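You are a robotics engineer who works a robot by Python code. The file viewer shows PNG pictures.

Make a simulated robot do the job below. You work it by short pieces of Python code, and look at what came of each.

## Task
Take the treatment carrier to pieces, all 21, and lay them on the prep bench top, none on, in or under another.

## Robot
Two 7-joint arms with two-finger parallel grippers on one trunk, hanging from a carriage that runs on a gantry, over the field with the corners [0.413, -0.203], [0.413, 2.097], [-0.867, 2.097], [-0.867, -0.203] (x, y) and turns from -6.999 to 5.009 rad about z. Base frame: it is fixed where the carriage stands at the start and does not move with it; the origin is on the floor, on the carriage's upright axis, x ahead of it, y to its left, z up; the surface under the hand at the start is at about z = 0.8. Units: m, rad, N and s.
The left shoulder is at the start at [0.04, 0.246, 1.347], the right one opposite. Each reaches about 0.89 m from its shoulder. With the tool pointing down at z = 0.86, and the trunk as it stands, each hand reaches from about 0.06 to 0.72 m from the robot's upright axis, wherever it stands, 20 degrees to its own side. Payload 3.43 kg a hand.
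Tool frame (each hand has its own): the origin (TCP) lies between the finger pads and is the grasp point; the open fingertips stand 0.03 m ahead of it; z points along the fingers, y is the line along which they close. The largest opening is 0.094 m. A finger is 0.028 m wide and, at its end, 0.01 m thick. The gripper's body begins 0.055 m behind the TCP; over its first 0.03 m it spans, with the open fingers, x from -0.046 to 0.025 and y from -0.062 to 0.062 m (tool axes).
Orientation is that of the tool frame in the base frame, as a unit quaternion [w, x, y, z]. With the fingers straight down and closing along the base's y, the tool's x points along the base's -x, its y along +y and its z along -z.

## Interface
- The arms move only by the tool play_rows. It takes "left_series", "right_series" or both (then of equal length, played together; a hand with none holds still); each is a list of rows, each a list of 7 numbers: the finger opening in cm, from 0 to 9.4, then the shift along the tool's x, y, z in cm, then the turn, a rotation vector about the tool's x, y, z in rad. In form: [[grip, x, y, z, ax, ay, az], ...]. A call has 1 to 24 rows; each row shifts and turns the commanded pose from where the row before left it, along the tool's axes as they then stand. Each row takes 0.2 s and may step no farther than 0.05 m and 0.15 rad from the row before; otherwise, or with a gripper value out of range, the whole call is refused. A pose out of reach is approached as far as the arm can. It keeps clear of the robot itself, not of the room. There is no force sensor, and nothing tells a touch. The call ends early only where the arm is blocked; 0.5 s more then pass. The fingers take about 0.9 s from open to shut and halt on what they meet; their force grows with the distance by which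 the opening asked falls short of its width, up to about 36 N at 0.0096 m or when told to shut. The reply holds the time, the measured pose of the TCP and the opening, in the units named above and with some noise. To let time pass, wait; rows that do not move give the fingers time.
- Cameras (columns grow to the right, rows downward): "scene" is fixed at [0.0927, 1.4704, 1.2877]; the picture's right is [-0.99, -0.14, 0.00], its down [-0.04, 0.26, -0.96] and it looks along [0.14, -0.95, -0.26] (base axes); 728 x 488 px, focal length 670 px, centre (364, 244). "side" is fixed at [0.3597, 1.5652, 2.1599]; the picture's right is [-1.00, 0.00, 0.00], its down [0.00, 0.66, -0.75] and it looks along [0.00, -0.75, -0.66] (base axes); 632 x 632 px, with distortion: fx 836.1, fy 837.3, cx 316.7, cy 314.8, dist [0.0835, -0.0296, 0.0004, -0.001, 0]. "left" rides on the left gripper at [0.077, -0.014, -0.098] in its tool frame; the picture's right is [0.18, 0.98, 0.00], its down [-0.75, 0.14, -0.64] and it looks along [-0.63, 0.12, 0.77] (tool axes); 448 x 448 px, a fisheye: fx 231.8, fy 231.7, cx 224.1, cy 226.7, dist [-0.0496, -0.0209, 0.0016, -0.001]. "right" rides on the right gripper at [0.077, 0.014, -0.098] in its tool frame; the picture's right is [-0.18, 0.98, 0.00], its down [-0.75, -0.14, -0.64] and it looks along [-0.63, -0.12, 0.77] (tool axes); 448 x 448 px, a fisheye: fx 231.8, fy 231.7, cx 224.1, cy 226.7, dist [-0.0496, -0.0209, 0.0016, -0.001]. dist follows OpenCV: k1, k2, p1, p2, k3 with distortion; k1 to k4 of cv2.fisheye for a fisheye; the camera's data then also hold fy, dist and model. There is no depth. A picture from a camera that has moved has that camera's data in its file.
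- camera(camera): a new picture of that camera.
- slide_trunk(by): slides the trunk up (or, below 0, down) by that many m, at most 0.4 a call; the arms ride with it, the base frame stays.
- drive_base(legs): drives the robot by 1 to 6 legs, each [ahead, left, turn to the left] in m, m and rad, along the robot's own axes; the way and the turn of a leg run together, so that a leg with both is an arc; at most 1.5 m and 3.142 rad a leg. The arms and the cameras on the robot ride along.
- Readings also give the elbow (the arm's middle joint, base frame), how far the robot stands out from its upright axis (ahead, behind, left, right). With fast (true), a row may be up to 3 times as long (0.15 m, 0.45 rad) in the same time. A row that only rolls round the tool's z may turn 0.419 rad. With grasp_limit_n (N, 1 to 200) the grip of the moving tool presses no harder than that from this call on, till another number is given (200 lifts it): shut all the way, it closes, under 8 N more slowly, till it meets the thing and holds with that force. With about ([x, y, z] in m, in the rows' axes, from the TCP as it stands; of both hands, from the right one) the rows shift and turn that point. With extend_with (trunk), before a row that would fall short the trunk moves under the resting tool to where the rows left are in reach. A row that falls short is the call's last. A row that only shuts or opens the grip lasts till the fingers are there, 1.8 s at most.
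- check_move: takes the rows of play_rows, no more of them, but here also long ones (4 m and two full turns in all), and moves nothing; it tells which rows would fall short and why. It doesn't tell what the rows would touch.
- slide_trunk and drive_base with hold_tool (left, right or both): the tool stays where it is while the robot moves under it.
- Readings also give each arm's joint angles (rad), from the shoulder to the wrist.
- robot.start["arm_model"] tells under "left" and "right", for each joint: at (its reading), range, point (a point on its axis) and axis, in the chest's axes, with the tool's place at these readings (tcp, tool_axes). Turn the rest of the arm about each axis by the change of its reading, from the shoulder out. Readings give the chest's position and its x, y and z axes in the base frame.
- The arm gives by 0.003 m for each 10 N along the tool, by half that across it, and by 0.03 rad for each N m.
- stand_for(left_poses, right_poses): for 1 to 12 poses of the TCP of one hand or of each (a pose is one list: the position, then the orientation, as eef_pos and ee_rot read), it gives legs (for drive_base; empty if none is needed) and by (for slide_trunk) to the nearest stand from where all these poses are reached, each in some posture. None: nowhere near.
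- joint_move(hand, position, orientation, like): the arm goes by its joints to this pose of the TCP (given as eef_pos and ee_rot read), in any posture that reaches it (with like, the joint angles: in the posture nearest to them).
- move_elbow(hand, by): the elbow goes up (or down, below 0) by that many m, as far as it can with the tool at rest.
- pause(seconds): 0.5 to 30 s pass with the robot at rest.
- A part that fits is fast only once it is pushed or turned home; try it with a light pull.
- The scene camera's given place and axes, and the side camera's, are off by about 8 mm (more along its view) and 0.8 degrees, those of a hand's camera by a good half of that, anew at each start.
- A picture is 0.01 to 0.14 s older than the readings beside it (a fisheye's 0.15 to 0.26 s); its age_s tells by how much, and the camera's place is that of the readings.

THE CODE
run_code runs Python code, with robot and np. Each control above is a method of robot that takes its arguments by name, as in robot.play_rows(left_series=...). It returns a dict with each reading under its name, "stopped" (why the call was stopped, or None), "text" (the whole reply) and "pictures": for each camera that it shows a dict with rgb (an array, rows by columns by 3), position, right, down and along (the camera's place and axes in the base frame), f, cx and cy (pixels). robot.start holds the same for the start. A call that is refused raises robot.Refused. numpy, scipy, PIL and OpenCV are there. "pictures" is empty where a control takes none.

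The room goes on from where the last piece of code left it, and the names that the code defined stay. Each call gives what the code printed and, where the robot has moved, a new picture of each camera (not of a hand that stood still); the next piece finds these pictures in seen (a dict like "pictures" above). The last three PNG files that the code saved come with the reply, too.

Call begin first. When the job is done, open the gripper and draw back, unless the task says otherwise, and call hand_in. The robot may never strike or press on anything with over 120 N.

Request:
begin()

```text
The code runs in /workdir/runs/start0.
time: 0.0
left_eef_pos: [0.535, 0.0078, 1.228]
left_ee_rot: [0.0, 0.001, 1.0, 0.0]
left_opening: 0.0941
left_joint angles: [2.051, 0.049, -1.883, 1.255, -1.461, 0.543, 2.731]
left_elbow: [0.349, 0.2347, 1.497]
right_eef_pos: [0.4383, -0.4022, 1.283]
right_ee_rot: [0.0, 0.0, 1.0, 0.0]
right_opening: 0.0941
right_joint angles: [-0.337, 2.36, 0.419, 1.841, -1.297, 0.689, 2.244]
right_elbow: [0.1471, -0.4759, 1.5741]
trunk travel left (down, up): [-0.5, 0.281]
robot x, y, heading: [0.0011, -0.0004, -0.004]
stands out: [0.586, 0.094, 0.314, 0.56]
chest position: [-0.0005, -0.0001, 1.3464]
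chest axes: [[1.0, 0.0, 0.0], [0.0, 1.0, 0.0], [0.0, 0.0, 1.0]]
at 0 s; pictures: scene, right, left, side
```

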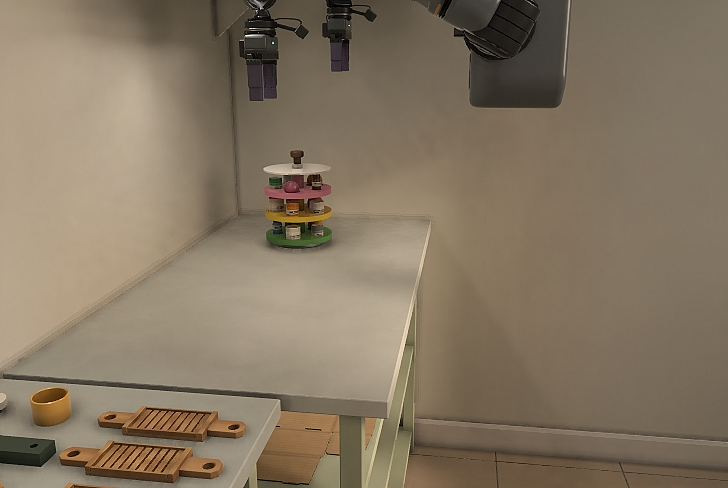

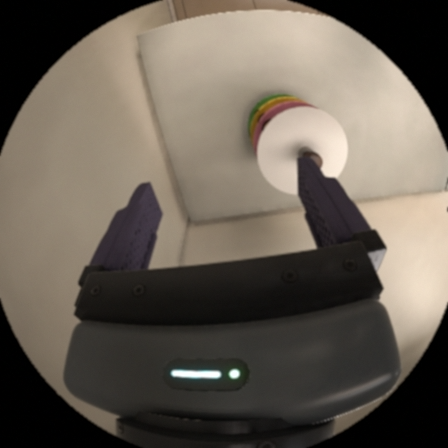

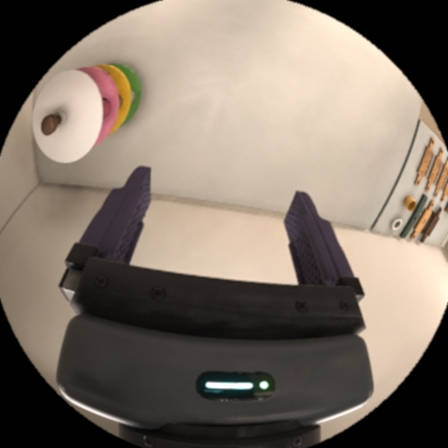

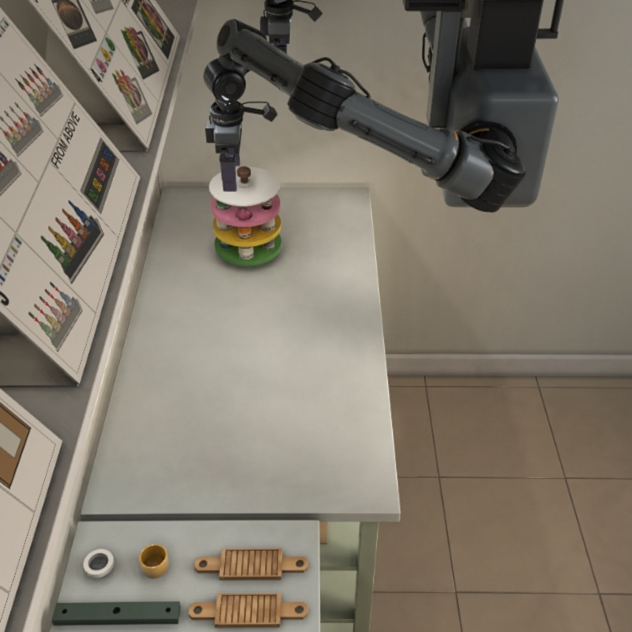

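```python
from PIL import Image
import cv2, os, json
print(robot.start.keys())
P=robot.start['pictures']
for k,v in P.items():
    print(k,{a:(b if a!='rgb' else b.shape) for a,b in v.items()})
def crop(pic,x0,y0,x1,y1,s,name):
    im=Image.fromarray(np.asarray(pic['rgb']).astype(np.uint8)).crop((x0,y0,x1,y1))
    im=im.resize((int((x1-x0)*s),int((y1-y0)*s)),Image.BICUBIC); im.save(name); return im
crop(P['scene'],240,135,360,265,7,'a.png')
crop(P['side'],190,150,310,280,7,'b.png')
crop(P['left'],20,45,160,185,6,'c.png')
print(json.dumps(robot.start['arm_model'],default=lambda o:np.asarray(o).tolist()))
print(robot.start['text'])
```

```text
dict_keys(['stopped', 'text', 'time', 'left_eef_pos', 'left_ee_rot', 'left_opening', 'left_joint angles', 'left_elbow', 'right_eef_pos', 'right_ee_rot', 'right_opening', 'right_joint angles', 'right_elbow', 'trunk travel left (down, up)', 'robot x, y, heading', 'stands out', 'chest position', 'chest axes', 'pictures', 'arm_model'])
scene {'position': array([0.0927, 1.4704, 1.2877]), 'right': array([-0.9897, -0.1433,  0.    ]), 'down': array([-0.0379,  0.2619, -0.9643]), 'along': array([ 0.1382, -0.9544, -0.2646]), 'f': 670.4, 'cx': 364.0, 'cy': 244.0, 'age_s': 0.027, 'rgb': (488, 728, 3)}
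right {'position': array([ 0.3627, -0.3872,  1.3811]), 'right': array([ 0.1854,  0.9827, -0.001 ]), 'down': array([ 0.7539, -0.1415,  0.6415]), 'along': array([ 0.6302, -0.1198, -0.7671]), 'f': 231.8, 'cx': 224.1, 'cy': 226.7, 'fy': 231.7, 'dist': array([-0.0496, -0.0209,  0.0016, -0.001 ]), 'model': 'fisheye', 'age_s': 0.173, 'rgb': (448, 448, 3)}
left {'position': array([ 0.4574, -0.0065,  1.3267]), 'right': array([-1.822e-01,  9.833e-01, -1.000e-04]), 'down': array([0.7538, 0.1397, 0.6421]), 'along': array([ 0.6313,  0.117 , -0.7666]), 'f': 231.8, 'cx': 224.1, 'cy': 226.7, 'fy': 231.7, 'dist': array([-0.0496, -0.0209,  0.0016, -0.001 ]), 'model': 'fisheye', 'age_s': 0.177, 'rgb': (448, 448, 3)}
side {'position': array([0.3597, 1.5652, 2.1599]), 'right': array([-1.,  0.,  0.]), 'down': array([ 0.   ,  0.658, -0.753]), 'along': array([ 0.   , -0.753, -0.658]), 'f': 836.1, 'cx': 316.7, 'cy': 314.8, 'fy': 837.3, 'dist': array([ 0.0835, -0.0296,  0.0004, -0.001 ,  0.    ]), 'model': 'radial', 'age_s': 0.04, 'rgb': (632, 632, 3)}
{"left": {"at": [2.05146, 0.04974, -1.88304, 1.25576, -1.45997, 0.54367, 2.73074], "range": [[-1.15192, 2.96706], [-0.40143, 2.56563], [-2.56563, 2.56563], [0.03491, 2.51327], [-1.46608, 1.46608], [-2.00713, 2.00713], [-3.00197, 3.00197]], "point": [[0.04, 0.1732, 0.0], [0.04, 0.2462, 0.0], [0.13, 0.2512, 0.047], [0.3458, 0.2333, 0.1487], [0.4975, -0.0075, 0.1379], [0.5345, 0.0087, 0.071], [0.5345, 0.0087, 0.016]], "axis": [[0.0, -1.0, 0.0], [-0.4624, 0.0, 0.8867], [-0.8856, -0.0496, -0.4618], [0.4265, 0.3069, -0.8508], [-0.785, -0.3417, -0.5168], [-0.3994, 0.9168, 0.0005], [0.0007, -0.0002, 1.0]], "slides": [false, false, false, false, false, false, false], "tcp": [0.5344, 0.0087, -0.119], "tool_axes": [[-1.0, 0.0, 0.0007], [0.0, 1.0, 0.0002], [-0.0007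, 0.0002, -1.0]]}, "right": {"at": [-0.33755, 2.35899, 0.41853, 1.84045, -1.29643, 0.68941, 2.24502], "range": [[-1.15192, 2.96706], [-0.40143, 2.56563], [-2.56563, 2.56563], [0.03491, 2.51327], [-1.46608, 1.46608], [-2.00713, 2.00713], [-3.00197, 3.00197]], "point": [[0.04, -0.1732, 0.0], [0.04, -0.2462, 0.0], [0.0639, -0.3178, 0.068], [0.1495, -0.4761, 0.2257], [0.4079, -0.3631, 0.1864], [0.4389, -0.402, 0.1261], [0.4389, -0.402, 0.0711]], "axis": [[0.0, -1.0, 0.0], [-0.9436, 0.0, 0.3311], [0.2348, -0.7051, 0.6691], [-0.1701, 0.6479, 0.7425], [0.4813, -0.6029, 0.6363], [0.7816, 0.6237, -0.0002], [0.0, -0.0004, -1.0]], "slides": [false, false, false, false, false, false, false], "tcp": [0.4389, -0.4021, -0.0639], "tool_axes": [[-1.0, 0.0007, 0.0], [0.0007, 1.0, -0.0004], [0.0, -0.0004, -1.0]]}}
time: 0.0
left_eef_pos: [0.535, 0.0078, 1.228]
left_ee_rot: [0.0, 0.001, 1.0, 0.0]
left_opening: 0.0941
left_joint angles: [2.051, 0.049, -1.883, 1.255, -1.461, 0.543, 2.731]
left_elbow: [0.349, 0.2347, 1.497]
right_eef_pos: [0.4383, -0.4022, 1.283]
right_ee_rot: [0.0, 0.0, 1.0, 0.0]
right_opening: 0.0941
right_joint angles: [-0.337, 2.36, 0.419, 1.841, -1.297, 0.689, 2.244]
right_elbow: [0.1471, -0.4759, 1.5741]
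trunk travel left (down, up): [-0.5, 0.281]
robot x, y, heading: [0.0011, -0.0004, -0.004]
stands out: [0.586, 0.094, 0.314, 0.56]
chest position: [-0.0005, -0.0001, 1.3464]
chest axes: [[1.0, 0.0, 0.0], [0.0, 1.0, 0.0], [0.0, 0.0, 1.0]]
at 0 s; pictures: a.png, b.png, c.png
```

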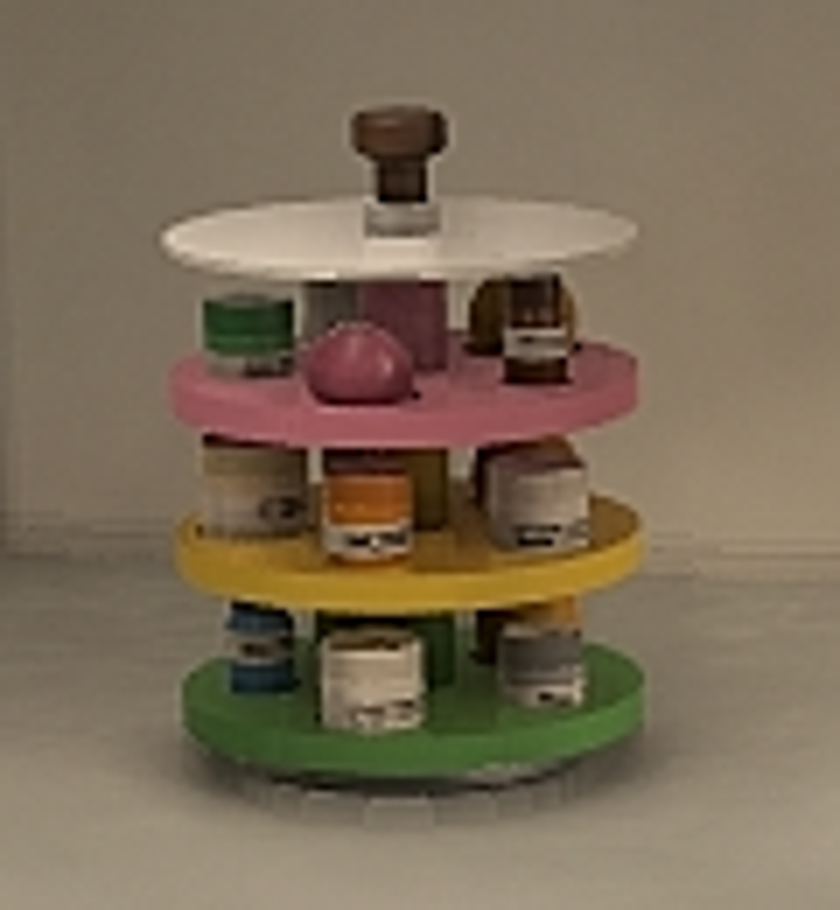

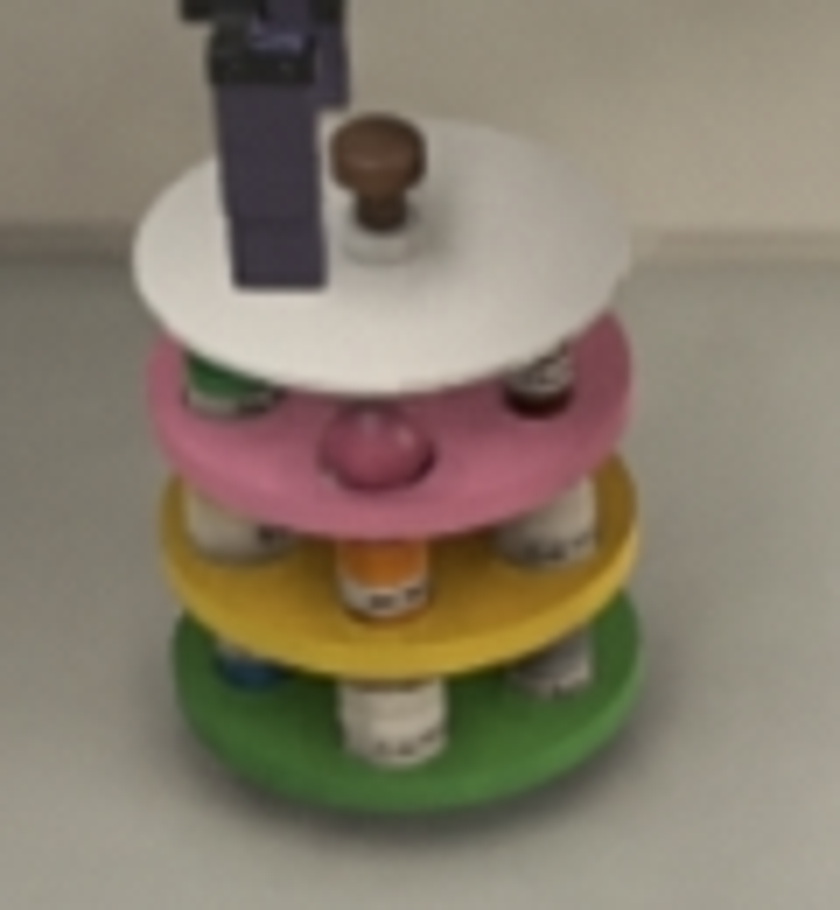

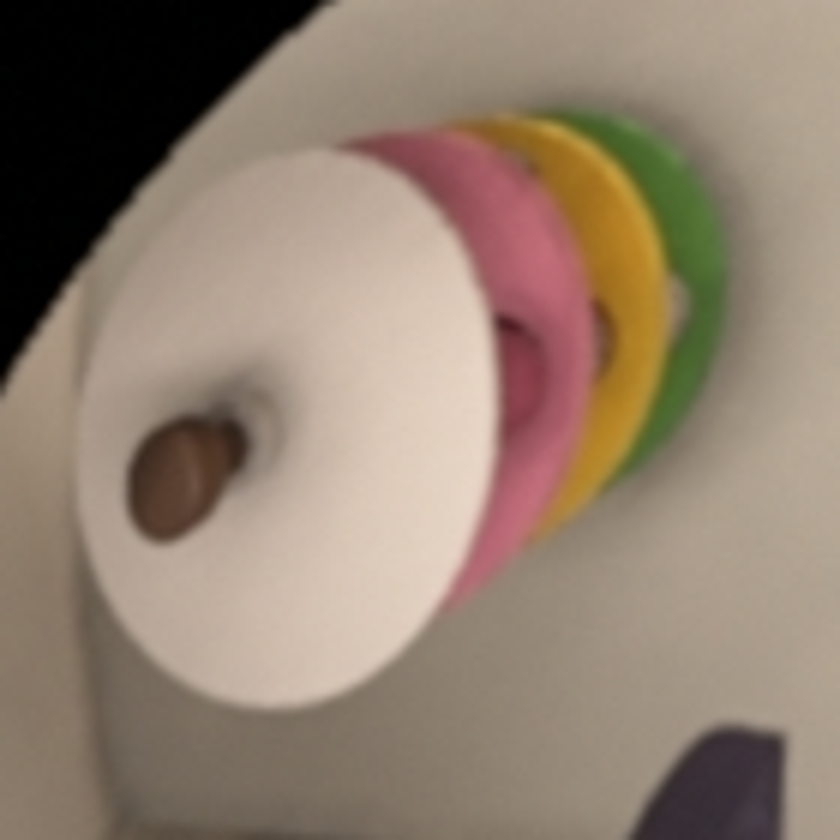

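```python
import time
lib = r'''
import numpy as np, cv2
from PIL import Image, ImageDraw
from scipy.spatial.transform import Rotation as Rot
from scipy.optimize import least_squares
def camR(p): return np.array([p['right'],p['down'],p['along']],float)
def Kmat(p): return np.array([[p['f'],0,p['cx']],[0,p.get('fy',p['f']),p['cy']],[0,0,1.]])
def proj(p,X):
    X=np.atleast_2d(np.asarray(X,float)); Xc=(X-np.asarray(p['position']))@camR(p).T
    m=p.get('model')
    fx=p['f'];fy=p.get('fy',fx)
    if m=='fisheye':
        r=np.hypot(Xc[:,0],Xc[:,1]); th=np.arctan2(r,Xc[:,2]); k=p['dist']
        td=th*(1+k[0]*th**2+k[1]*th**4+k[2]*th**6+k[3]*th**8)
        s=td/np.maximum(r,1e-9)
        return np.c_[fx*Xc[:,0]*s+p['cx'],fy*Xc[:,1]*s+p['cy']]
    x=Xc[:,0]/Xc[:,2];y=Xc[:,1]/Xc[:,2]
    if m=='radial':
        k1,k2,p1,p2,k3=p['dist'];r2=x*x+y*y;g=1+k1*r2+k2*r2**2+k3*r2**3
        x,y=x*g+2*p1*x*y+p2*(r2+2*x*x),y*g+p1*(r2+2*y*y)+2*p2*x*y
    return np.c_[fx*x+p['cx'],fy*y+p['cy']]
def rays(p,uv):
    uv=np.atleast_2d(np.asarray(uv,float)); m=p.get('model'); fx=p['f'];fy=p.get('fy',fx)
    x=(uv[:,0]-p['cx'])/fx;y=(uv[:,1]-p['cy'])/fy
    if m=='fisheye':
        td=np.hypot(x,y);k=p['dist'];th=td.copy()
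        for i in range(12):
            f=th*(1+k[0]*th**2+k[1]*th**4+k[2]*th**6+k[3]*th**8)-td
            d=1+3*k[0]*th**2+5*k[1]*th**4+7*k[2]*th**6+9*k[3]*th**8
            th=th-f/d
        s=np.sin(th)/np.maximum(td,1e-9)
        d=np.c_[x*s,y*s,np.cos(th)]
    else:
        if m=='radial':
            u=cv2.undistortPoints(uv.reshape(-1,1,2),Kmat(p),np.asarray(p['dist'],float)).reshape(-1,2);x,y=u[:,0],u[:,1]
        d=np.c_[x,y,np.ones_like(x)]
    d=d@camR(p)
    return d/np.linalg.norm(d,axis=1,keepdims=True)
def onz(p,uv,z):
    d=rays(p,uv);o=np.asarray(p['position'],float)
    r=o+d*((z-o[2])/d[:,2])[:,None]
    return r[0] if np.ndim(uv)==1 else r
def tri(obs):
    A=np.zeros((3,3));b=np.zeros(3)
    for p,uv in obs:
        d=rays(p,uv)[0];M=np.eye(3)-np.outer(d,d);A+=M;b+=M@np.asarray(p['position'])
    X=np.linalg.solve(A,b)
    return X,[np.round(proj(p,X)[0]-np.asarray(uv),1).tolist() for p,uv in obs]
def crop(pic,x0,y0,x1,y1,s,name=None,grid=0,gain=1.0):
    a=np.clip(np.asarray(pic['rgb']).astype(float)*gain,0,255).astype(np.uint8)
    im=Image.fromarray(a).crop((x0,y0,x1,y1))
    im=im.resize((int((x1-x0)*s),int((y1-y0)*s)),Image.BICUBIC)
    if grid:
        d=ImageDraw.Draw(im)
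        for x in range((x0//grid+1)*grid,x1,grid):
            X=(x-x0+.5)*s; d.line([(X,0),(X,8)],fill=(0,255,255)); d.text((X+2,8),str(x),fill=(0,255,255))
        for y in range((y0//grid+1)*grid,y1,grid):
            Y=(y-y0+.5)*s; d.line([(0,Y),(8,Y)],fill=(0,255,255)); d.text((10,Y-5),str(y),fill=(0,255,255))
    if name: im.save(name)
    return im
def q2R(q): return Rot.from_quat([q[1],q[2],q[3],q[0]]).as_matrix()
def R2q(R):
    q=Rot.from_matrix(R).as_quat(); return [q[3],q[0],q[1],q[2]]
'''
open('lib.py','w').write(lib); exec(lib)
S=P['scene'];D=P['side'];L=P['left'];Rr=P['right']
def up(x,y,x0,y0,s): return (x0+x/s-.5,y0+y/s-.5)
print('knob',tri([(S,up(400,115,240,135,7)),(D,up(378,145,190,150,7)),(L,up(165,485,20,45,6))]))
print('lid',tri([(S,up(401,236,240,135,7)),(D,up(382,252,190,150,7))]))
for n,uv in dict(a=(400,514),b=(372,184),c=(161,183),d=(82,513),e=(320,521)).items(): print(n,onz(D,uv,0.8))
for n,uv in dict(a=(387,402),b=(431,217),c=(238,215),d=(2,374)).items(): print(n,onz(S,uv,0.8))
print(tri([(S,(387,402)),(D,(400,514))]),tri([(S,(431,217)),(D,(372,184))]))
```

```text
knob (array([ 0.53448582, -0.26505732,  1.05106212]), [[-3.7, 1.5], [3.6, -2.6], [0.8, -0.4]])
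lid (array([ 0.53473492, -0.26074189,  1.00640043]), [[-3.8, 1.2], [3.8, -1.6]])
a [0.19842574 0.59377083 0.8       ]
b [ 0.19360259 -0.58701402  0.8       ]
c [ 0.82611989 -0.59047793  0.8       ]
d [0.81199744 0.5887394  0.8       ]
e [0.35326495 0.60995176 0.8       ]
a [0.18720585 0.58041147 0.8       ]
b [ 0.18087064 -0.64504382  0.8       ]
c [ 0.80569765 -0.58378846  0.8       ]
d [0.81115875 0.57809999 0.8       ]
(array([0.19234203, 0.59353085, 0.80418624]), [[-4.5, 1.5], [3.3, -1.4]]) (array([ 0.18641166, -0.56855589,  0.81484007]), [[-2.8, 0.8], [2.9, -0.9]])
at 0 s; pictures: none, as the robot has not moved
```

```python
lib2 = r'''
AM=robot.start['arm_model']
def fk(hand,q,full=False):
    m=AM[hand];R=np.eye(3);t=np.zeros(3);pts=[]
    for i in range(7):
        a=np.array(m['axis'][i],float);a/=np.linalg.norm(a);p=np.array(m['point'][i],float)
        pts.append(R@p+t)
        Ri=Rot.from_rotvec(a*(q[i]-m['at'][i])).as_matrix();ti=p-Ri@p
        t=R@ti+t;R=R@Ri
    pos=R@np.array(m['tcp'])+t;Rt=R@np.array(m['tool_axes']).T
    return (pos,Rt,np.array(pts)) if full else (pos,Rt)
def ik(hand,p,R,q0,chest=None,w=0.01):
    if chest is None: c=np.array(ST['chest position']);C=np.array(ST['chest axes']).T
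    else: c,C=chest
    pl=C.T@(np.asarray(p)-c);Rl=C.T@R;rg=np.array(AM[hand]['range'])
    def f(q):
        a,B=fk(hand,q);return np.r_[(a-pl)*5,Rot.from_matrix(B@Rl.T).as_rotvec(),w*(q-q0)]
    q0=np.clip(np.asarray(q0,float),rg[:,0]+.051,rg[:,1]-.051)
    s=least_squares(f,q0,bounds=(rg[:,0]+.05,rg[:,1]-.05))
    r=f(s.x);return s.x,np.linalg.norm(r[:3])/5,np.linalg.norm(r[3:6])
def upd(r):
    for k,v in r.items():
        if k not in('pictures','arm_model'): ST[k]=v
    return r
def pose(h): return np.array(ST[h+'_eef_pos'],float),q2R(ST[h+'_ee_rot'])
def sync(h): CMD[h]=pose(h)
def ori(az,tilt=0,roll=0):
    """tool z leans by tilt (deg) from straight down toward azimuth az; roll 0: camera on the upper/far side"""
    a=np.radians(az);t=np.radians(tilt)
    h=np.array([np.cos(a),np.sin(a),0]);u=np.array([0,0,1.])
    z=h*np.sin(t)-u*np.cos(t);x=h*np.cos(t)+u*np.sin(t);y=np.cross(z,x)
    return np.c_[x,y,z]@Rot.from_rotvec([0,0,np.radians(roll)]).as_matrix()
def mkrows(p0,R0,wps,g,v=0.03,w=0.12,ease=True):
    rows=[]
    for p1,R1 in wps:
        p1=np.asarray(p1,float);rv=Rot.from_matrix(R0.T@R1).as_rotvec();d=np.linalg.norm(p1-p0);a=np.linalg.norm(rv)
        n=int(max(1,np.ceil(max(d/v,a/w)-1e-9)))
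        wt=np.ones(n)
        if ease and max(d/0.012,a/0.06)>1:
            wt=np.r_[0.33,0.67,np.ones(max(n-2,0)),0.67,0.33] if n>=2 else np.array([.5,1,.5])
        s=np.cumsum(wt)/wt.sum();pp,Rp=p0,R0
        for si in s:
            pn=p0+(p1-p0)*si;Rn=R0@Rot.from_rotvec(rv*si).as_matrix()
            rows.append([g]+list(Rp.T@(pn-pp)*100)+list(Rot.from_matrix(Rp.T@Rn).as_rotvec()));pp,Rp=pn,Rn
        p0,R0=p1,R1
    return [[float(x) for x in r] for r in rows]
class Stop(Exception): pass
def err(h):
    p,R=pose(h);pc,Rc=CMD[h]
    return np.round((p-pc)*1000,1),np.round(np.degrees(Rot.from_matrix(R@Rc.T).as_rotvec()),2)
def play(h,rows,**kw):
    for i in range(0,len(rows),24):
        r=upd(robot.play_rows(**{h+'_series':rows[i:i+24]},**kw))
        if r['stopped']:
            print('STOPPED',r['stopped']);print(r['text']);sync(h);raise Stop(r['stopped'])
    return r
def path(h,wps,g=None,v=0.03,w=0.12,quiet=False,ease=True,**kw):
    if g is not None: G[h]=g
    p0,R0=CMD[h];W=[];Rl=R0;pl=p0
    for p,R in wps:
        R=Rl if R is None else R;p=pl if p is None else np.asarray(p,float);W.append((p,R));Rl=R;pl=p
    r=play(h,mkrows(p0,R0,W,G[h],v,w,ease),**kw);CMD[h]=W[-1]
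    if not quiet: rep(h)
    return r
def mv(h,p=None,R=None,**kw): return path(h,[(p,R)],**kw)
def rel(h,d,**kw): return mv(h,CMD[h][0]+np.asarray(d,float),None,**kw)
def rep(h):
    e=err(h);print(h,'t',ST['time'],'p',np.round(ST[h+'_eef_pos'],4),'err mm',e[0],'deg',e[1],'open',ST[h+'_opening'],'q',np.round(ST[h+'_joint angles'],2))
def grip(h,g,n=None,quiet=False):
    G[h]=g;kw={} if n is None else dict(grasp_limit_n=n)
    r=play(h,[[g,0,0,0,0,0,0]],**kw)
    if not quiet: rep(h)
    return r
def chk(h,wps):
    p0,R0=CMD[h];rows=mkrows(p0,R0,wps,G[h],0.3,1.0,False)
    return robot.check_move(**{h+'_series':rows})['text']
def cam(c):
    r=robot.camera(camera=c);return r['pictures'][c]
def jm(h,p,R,like=None):
    kw={} if like is None else dict(like=[float(x) for x in like])
    r=upd(robot.joint_move(hand=h,position=[float(x) for x in p],orientation=[float(x) for x in R2q(R)],**kw))
    if r['stopped']: print('STOPPED',r['text']);sync(h);raise Stop(r['stopped'])
    CMD[h]=(np.asarray(p,float),R);rep(h);return r
'''
open('lib2.py','w').write(lib2)
ST={};CMD={};G={'left':9.4,'right':9.4}
exec(lib2); upd(robot.start); sync('left'); sync('right')
np.set_printoptions(suppress=True,precision=4,linewidth=160)
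print(ori(180),pose('right')[1])
r=rel('right',[-0.05,0,0])
print(r['text'])
for i in range(4):
    upd(robot.pause(seconds=0.5)); rep('right')
print(chk('right',[((0.36,-0.30,1.20),ori(90)),((0.36,-0.30,1.20),ori(0))]))
print(chk('right',[((0.36,-0.30,1.20),ori(-90)),((0.36,-0.30,1.20),ori(0))]))
```

```text
[[-1.  0.  0.]
 [ 0.  1.  0.]
 [ 0.  0. -1.]] [[-1.  0.  0.]
 [ 0.  1.  0.]
 [ 0.  0. -1.]]
right t 1.2 p [ 0.3887 -0.4036  1.2837] err mm [ 0.4 -1.4  0.7] deg [ 0.   -0.11  0.  ] open 0.0941 q [-0.12  2.34  0.26  2.03 -1.24  0.7   2.31]
time: 1.2
left_eef_pos: [0.5349, 0.0079, 1.2279]
left_ee_rot: [0.0, 0.001, 1.0, 0.0]
left_opening: 0.0941
left_joint angles: [2.051, 0.051, -1.883, 1.257, -1.459, 0.543, 2.731]
left_elbow: [0.349, 0.2347, 1.497]
right_eef_pos: [0.3887, -0.4036, 1.2837]
right_ee_rot: [0.001, 0.0, 1.0, 0.0]
right_opening: 0.0941
right_joint angles: [-0.122, 2.337, 0.26, 2.032, -1.241, 0.702, 2.307]
right_elbow: [0.0994, -0.4862, 1.5809]
right joints allow a turn about the tool's z of: [0.698, -5.411]
trunk travel left (down, up): [-0.5, 0.281]
robot x, y, heading: [0.0011, -0.0004, -0.004]
stands out: [0.586, 0.094, 0.314, 0.568]
chest position: [-0.0006, -0.0001, 1.3468]
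chest axes: [[1.0, 0.0, -0.0001], [0.0, 1.0, 0.0], [0.0001, 0.0, 1.0]]
right t 1.7 p [ 0.3888 -0.4037  1.2835] err mm [ 0.5 -1.5  0.5] deg [0. 0. 0.] open 0.0941 q [-0.12  2.34  0.26  2.03 -1.24  0.7   2.31]
right t 2.2 p [ 0.3889 -0.4037  1.2835] err mm [ 0.6 -1.5  0.5] deg [0. 0. 0.] open 0.0941 q [-0.12  2.34  0.26  2.03 -1.24  0.7   2.31]
right t 2.7 p [ 0.3889 -0.4037  1.2835] err mm [ 0.6 -1.5  0.5] deg [0. 0. 0.] open 0.0941 q [-0.12  2.34  0.26  2.03 -1.24  0.7   2.31]
right t 3.2 p [ 0.3889 -0.4037  1.2835] err mm [ 0.6 -1.5  0.5] deg [0. 0. 0.] open 0.0941 q [-0.12  2.34  0.26  2.03 -1.24  0.7   2.31]
right hand would fall short: row 1, 2, 3, 4 (row 1: joint 5, 7 at its end (1 is at the shoulder); short by 0.018 m and 0.227 rad; another posture of the arm reaches the last pose; with extend_with the robot looks for a place from which the rows are in reach)
every row is in reach
at 3 s; pictures: scene, right, side
```

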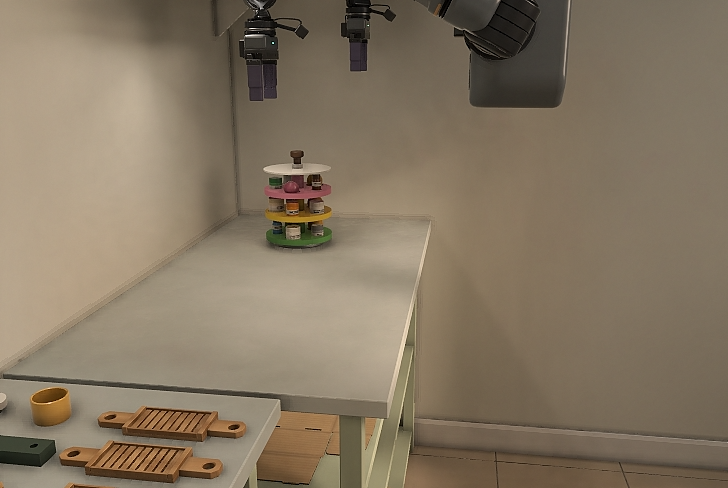

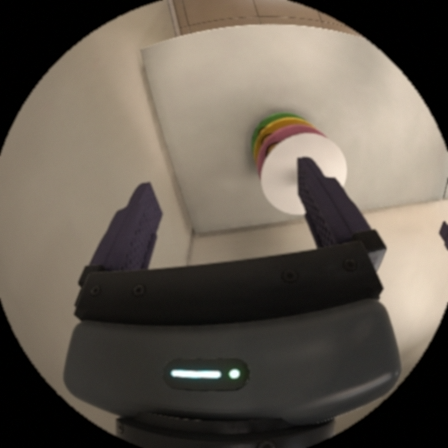

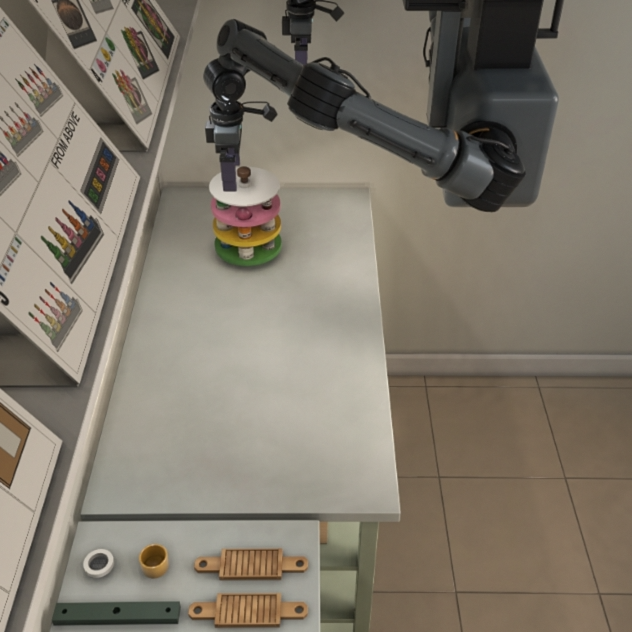

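```python
D=seen['side'];S=seen['scene']
print('skirting floor side',onz(D,(450,376),0),onz(D,(600,377),0))
print('scene',onz(S,(450,449),0),onz(S,(700,470),0))
crop(D,0,0,316,420,2.5,'a.png',grid=20)
crop(S,150,0,450,260,3,'b.png',grid=20,gain=1.3)
```

```text
skirting floor side [-0.1223 -0.5708  0.    ] [-0.6575 -0.568   0.    ]
scene [ 0.0919 -0.5843  0.    ] [-0.7166 -0.5778  0.    ]
at 3 s; pictures: a.png, b.png
```

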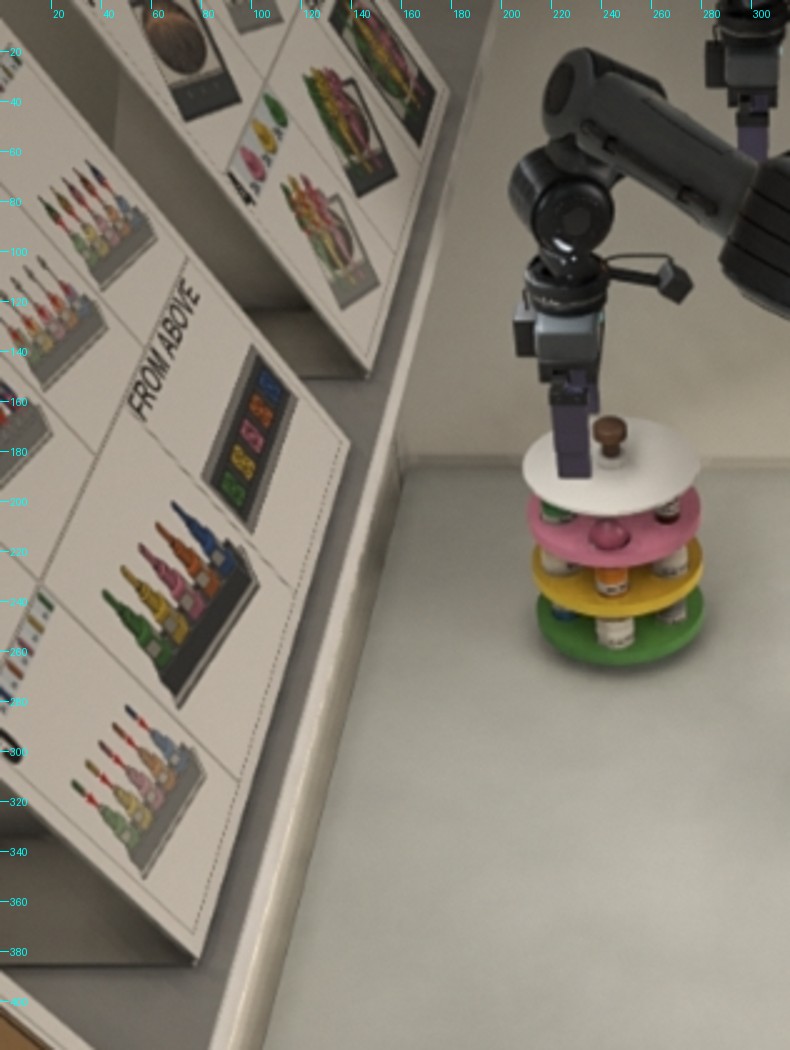

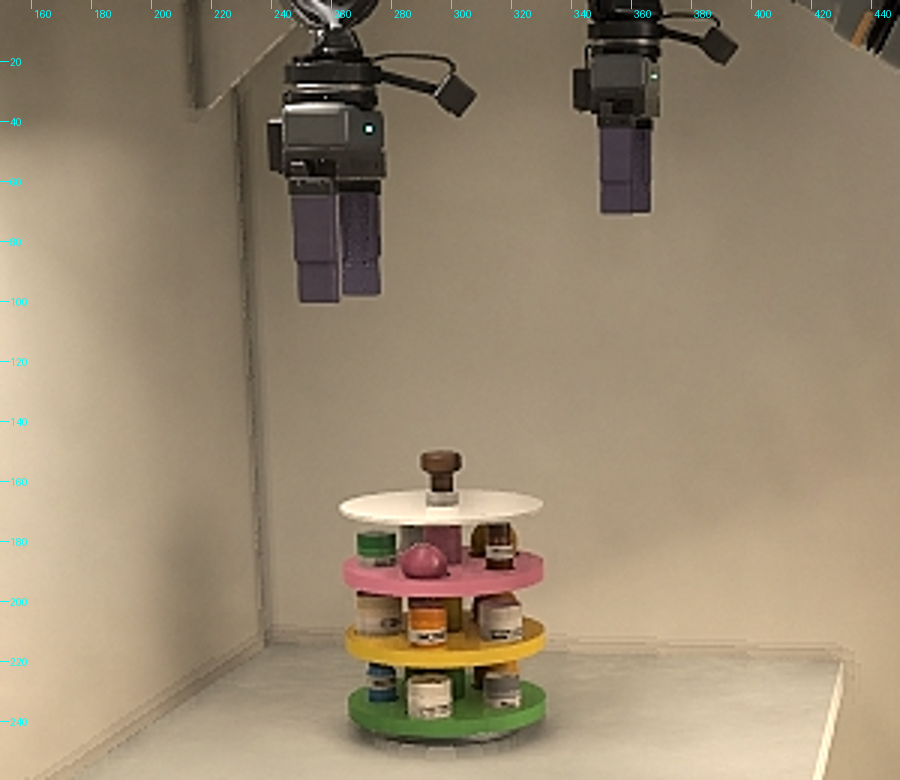

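```python
r=upd(robot.drive_base(legs=[[0,0.17,0]]));print(r['text']);sync('left');sync('right')
print(chk('right',[((0.36,-0.22,1.24),ori(-90)),((0.36,-0.22,1.20),ori(0))]))
```

```text
time: 5.0
left_eef_pos: [0.5348, 0.1725, 1.2269]
left_ee_rot: [-0.001, 0.003, 1.0, 0.001]
left_opening: 0.0941
left_joint angles: [2.051, 0.051, -1.883, 1.257, -1.459, 0.543, 2.731]
left_elbow: [0.348, 0.3985, 1.4997]
right_eef_pos: [0.3864, -0.2376, 1.2836]
right_ee_rot: [0.0, 0.003, 1.0, 0.0]
right_opening: 0.0941
right_joint angles: [-0.124, 2.337, 0.262, 2.032, -1.243, 0.702, 2.307]
right_elbow: [0.0976, -0.3171, 1.5808]
trunk travel left (down, up): [-0.5, 0.281]
robot x, y, heading: [0.0037, 0.1696, -0.002]
stands out: [0.586, 0.094, 0.314, 0.568]
chest position: [0.0007, 0.1684, 1.347]
chest axes: [[1.0, -0.0048, 0.0], [0.0048, 1.0, 0.0003], [0.0, -0.0003, 1.0]]
every row is in reach
at 5 s; pictures: scene, right, left, side
```

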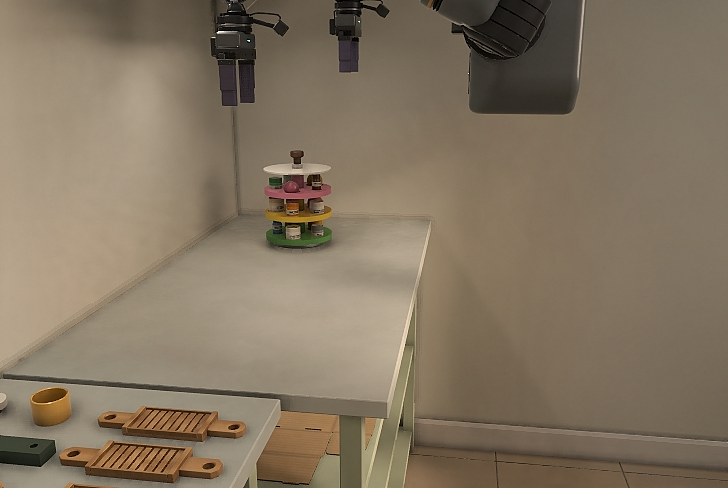

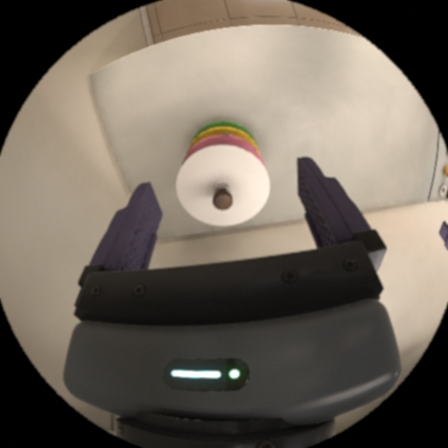

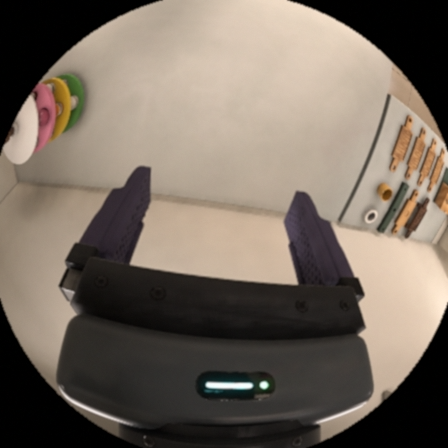

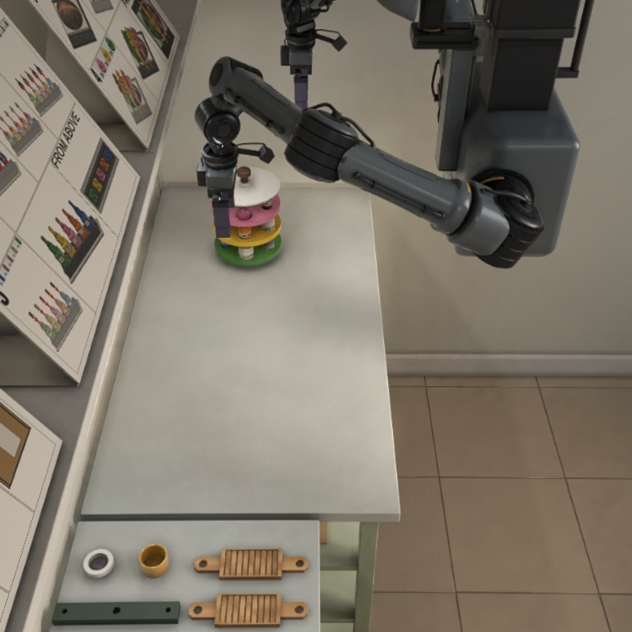

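```python
VIEWS=[('r0',seen['right']),('l0',seen['left'])]
path('right',[((0.36,-0.22,1.24),ori(-90)),((0.36,-0.22,1.20),ori(0))],w=0.14)
print(ST['right_elbow'],ST['stands out'])
print(chk('right',[((0.37,-0.262,1.05),ori(0,60)),((0.38,-0.262,0.98),ori(0,80))]))
q=np.array(ST['right_joint angles'])
for p,R in [((0.37,-0.262,1.05),ori(0,60)),((0.38,-0.262,0.98),ori(0,80))]:
    q,e1,e2=ik('right',p,R,q);print(q,e1,e2,fk('right',q,True)[2][3]+ST['chest position'])
print(chk('left',[((0.50,0.17,1.2),ori(90)),((0.50,0.15,1.15),ori(0)),((0.52,0.05,1.1),ori(-80,30)),((0.52,-0.1,1.0),ori(-80,80))]))
```

```text
right t 11.3 p [ 0.3594 -0.2188  1.1999] err mm [-0.6  1.2 -0.1] deg [-0.11  0.23  0.11] open 0.0941 q [-0.14  2.34  0.1   2.24 -0.99  0.52 -0.65]
[0.1028, -0.3208, 1.5796] [0.586, 0.094, 0.314, 0.571]
every row is in reach
[-0.2686  1.9121 -0.9561  2.3596  0.8346 -0.4898 -1.7981] 6.409161156087138e-05 0.0005966303174747964 [ 0.0818 -0.4052  1.4285]
[-0.274   1.3816 -0.9983  2.0077  1.1249 -0.1734 -2.1518] 1.2572530203087053e-05 0.00013088391274995487 [ 0.0328 -0.4053  1.2564]
every row is in reach
at 11 s; pictures: scene, right, side
```

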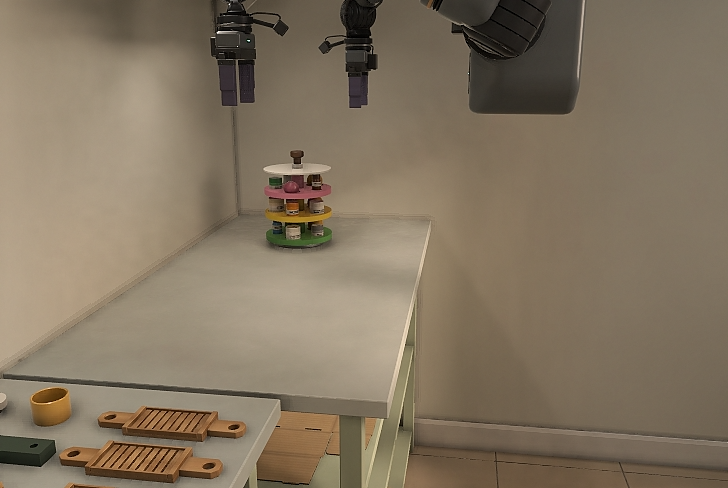

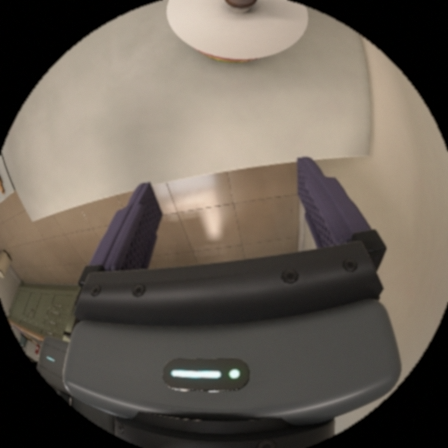

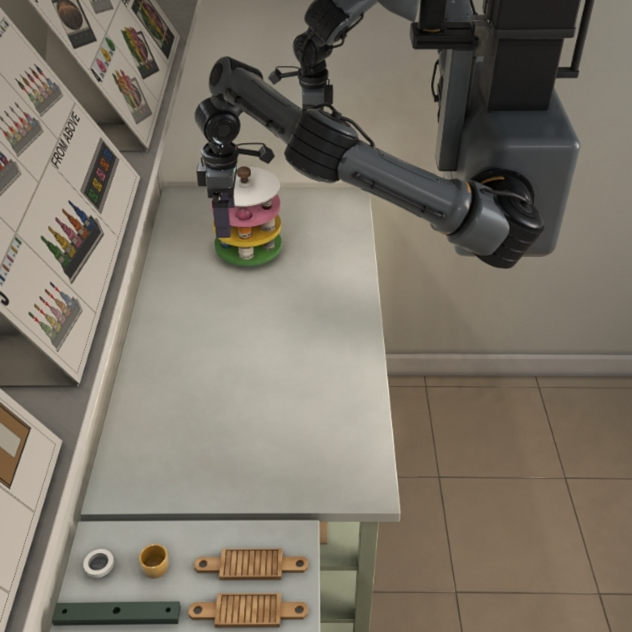

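```python
def snap(h,name=None):
    time.sleep(0.35);p=cam(h);p['tcp']=pose(h)
    if name: VIEWS.append((name,p))
    return p
mv('right',(0.37,-0.262,1.05),ori(0,60));print(ST['right_elbow'],ST['stands out']);a=snap('right','r1')
mv('right',(0.385,-0.262,0.97),ori(0,80));print(ST['right_elbow'],ST['stands out']);b=snap('right','r2')
crop(a,110,0,340,230,4,'a.png',grid=20);crop(b,110,0,340,230,4,'b.png',grid=20)
```

```text
right t 13.9 p [ 0.3709 -0.2618  1.0502] err mm [0.9 0.2 0.2] deg [-0.1   0.1  -0.06] open 0.0941 q [ 0.36  1.83 -1.44  2.37  0.63 -0.47 -1.85]
[0.0194, -0.4105, 1.3998] [0.586, 0.094, 0.314, 0.652]
right t 15.3 p [ 0.385  -0.2625  0.9709] err mm [ 0.  -0.5  0.9] deg [-0.13 -0.18  0.34] open 0.0941 q [ 0.25  1.38 -1.58  1.96  1.22 -0.21 -2.11]
[0.0609, -0.4059, 1.2578] [0.586, 0.094, 0.314, 0.643]
at 15 s; pictures: scene, right, side, a.png, b.png
```

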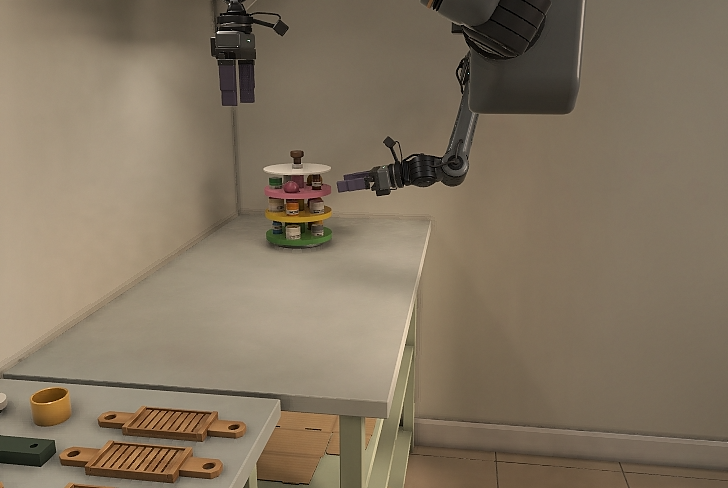

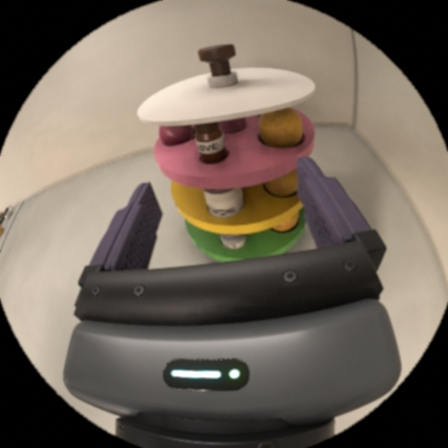

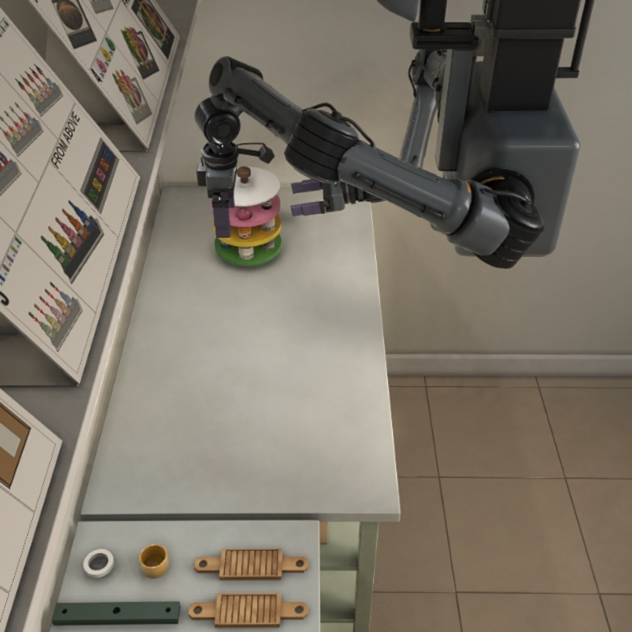

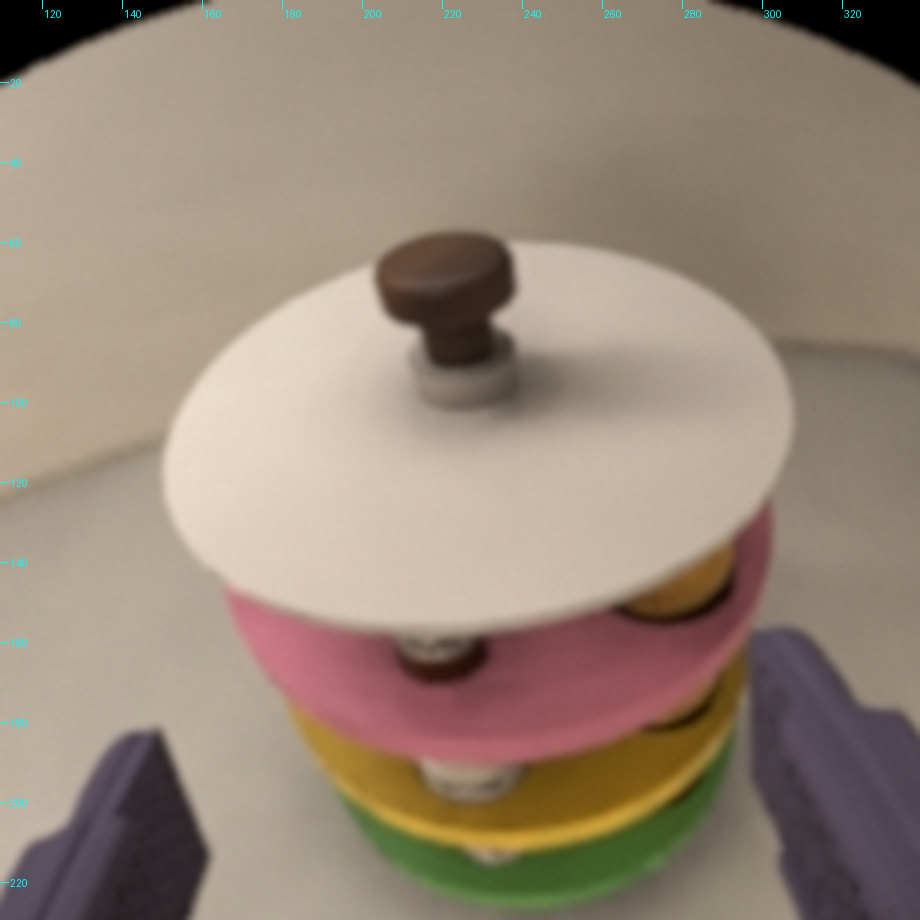

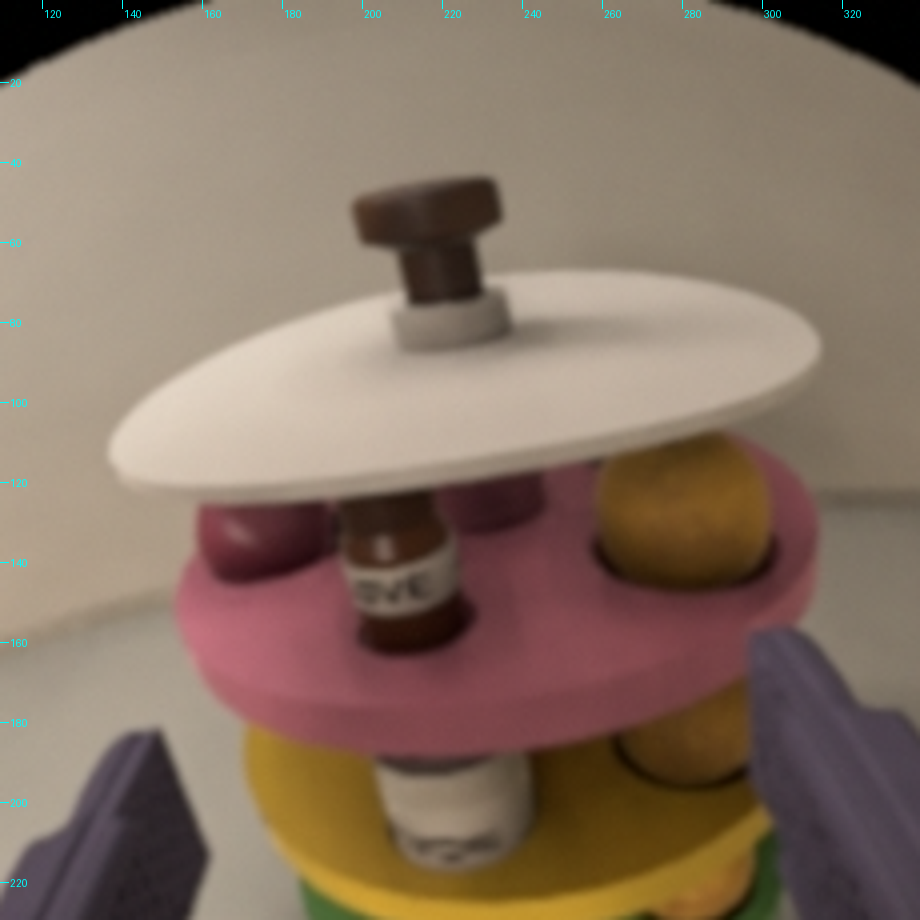

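```python
print(chk('right',[((0.385,-0.262,0.90),ori(0,88)),((0.385,-0.262,0.875),ori(0,88))]))
mv('right',(0.385,-0.262,0.915),ori(0,88));print(ST['right_elbow'],ST['stands out']);a=snap('right','r3')
crop(a,110,0,340,230,4,'a.png',grid=20,gain=1.3)
```

```text
every row is in reach
right t 16.6 p [ 0.3842 -0.261   0.9143] err mm [-0.8  1.  -0.7] deg [0.08 0.11 0.08] open 0.0941 q [ 0.15  1.14 -1.52  1.64  1.36 -0.09 -2.06]
[0.0648, -0.3748, 1.1818] [0.586, 0.094, 0.314, 0.61]
at 17 s; pictures: scene, right, side, a.png
```

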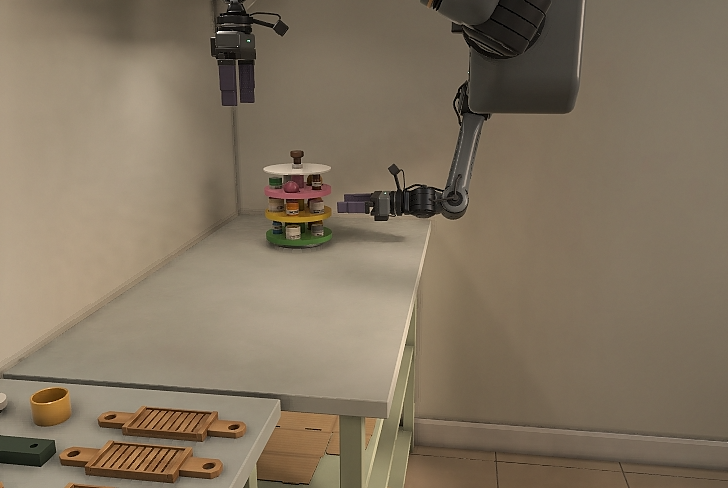

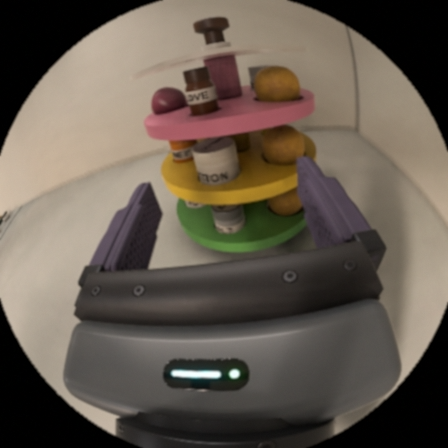

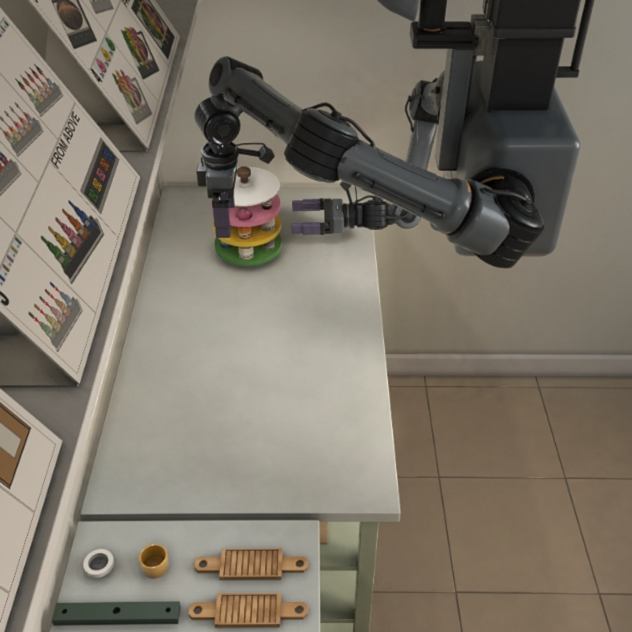

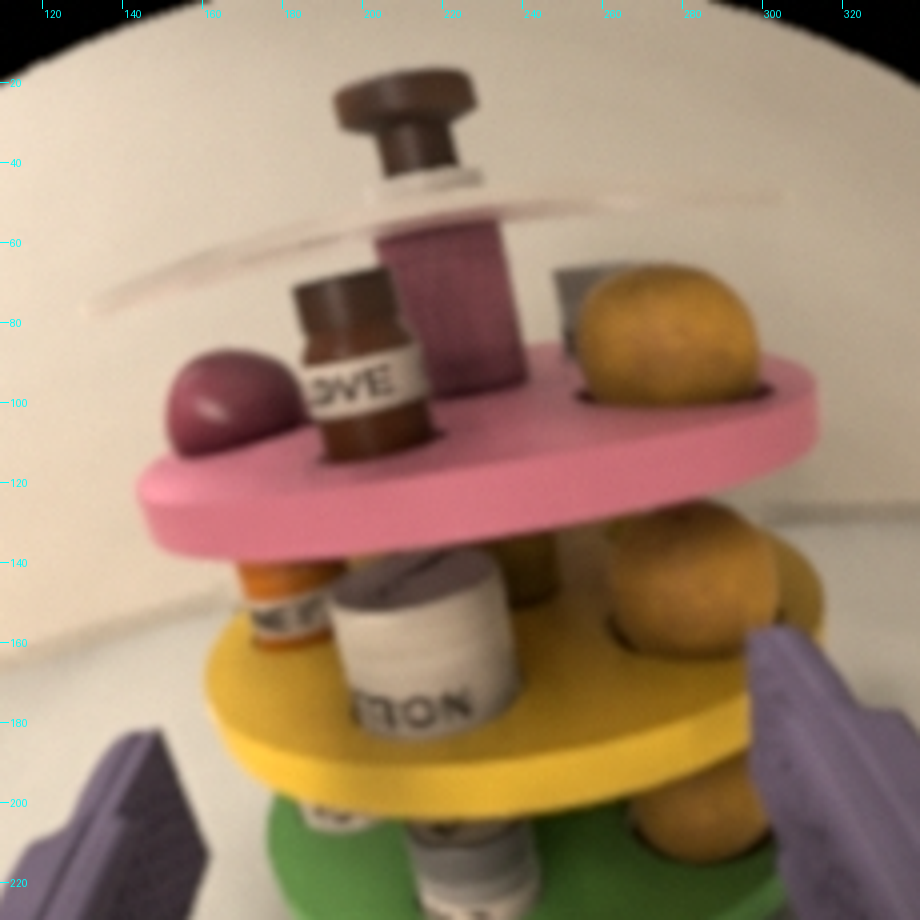

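```python
w=[((0.36,-0.24,1.0),ori(0,85)),((0.42,-0.2,1.2),ori(0,90)),((0.44,-0.2,1.27),ori(0,120))]
print(chk('right',w))
q=np.array(ST['right_joint angles'])
for p,R in w:
    q,e1,e2=ik('right',p,R,q);print(q,e1,e2,fk('right',q,True)[2][3]+ST['chest position'])
```

```text
every row is in reach
[ 0.1375  1.3724 -1.5438  2.0582  1.3684 -0.1503 -2.2417] 9.920742927122648e-06 5.5471480898259214e-05 [ 0.0552 -0.4038  1.2515]
[-0.7319  1.8389 -0.3911  2.4633  1.4161 -0.4369 -2.2671] 0.009166194793669365 0.03256742061115544 [ 0.1148 -0.4077  1.3868]
[-0.3088  1.2906 -0.4602  2.3536  1.2111 -0.0554 -2.501 ] 2.7567114239431143e-05 0.00016859828271922572 [ 0.0352 -0.3996  1.2373]
at 17 s; pictures: scene, side
```

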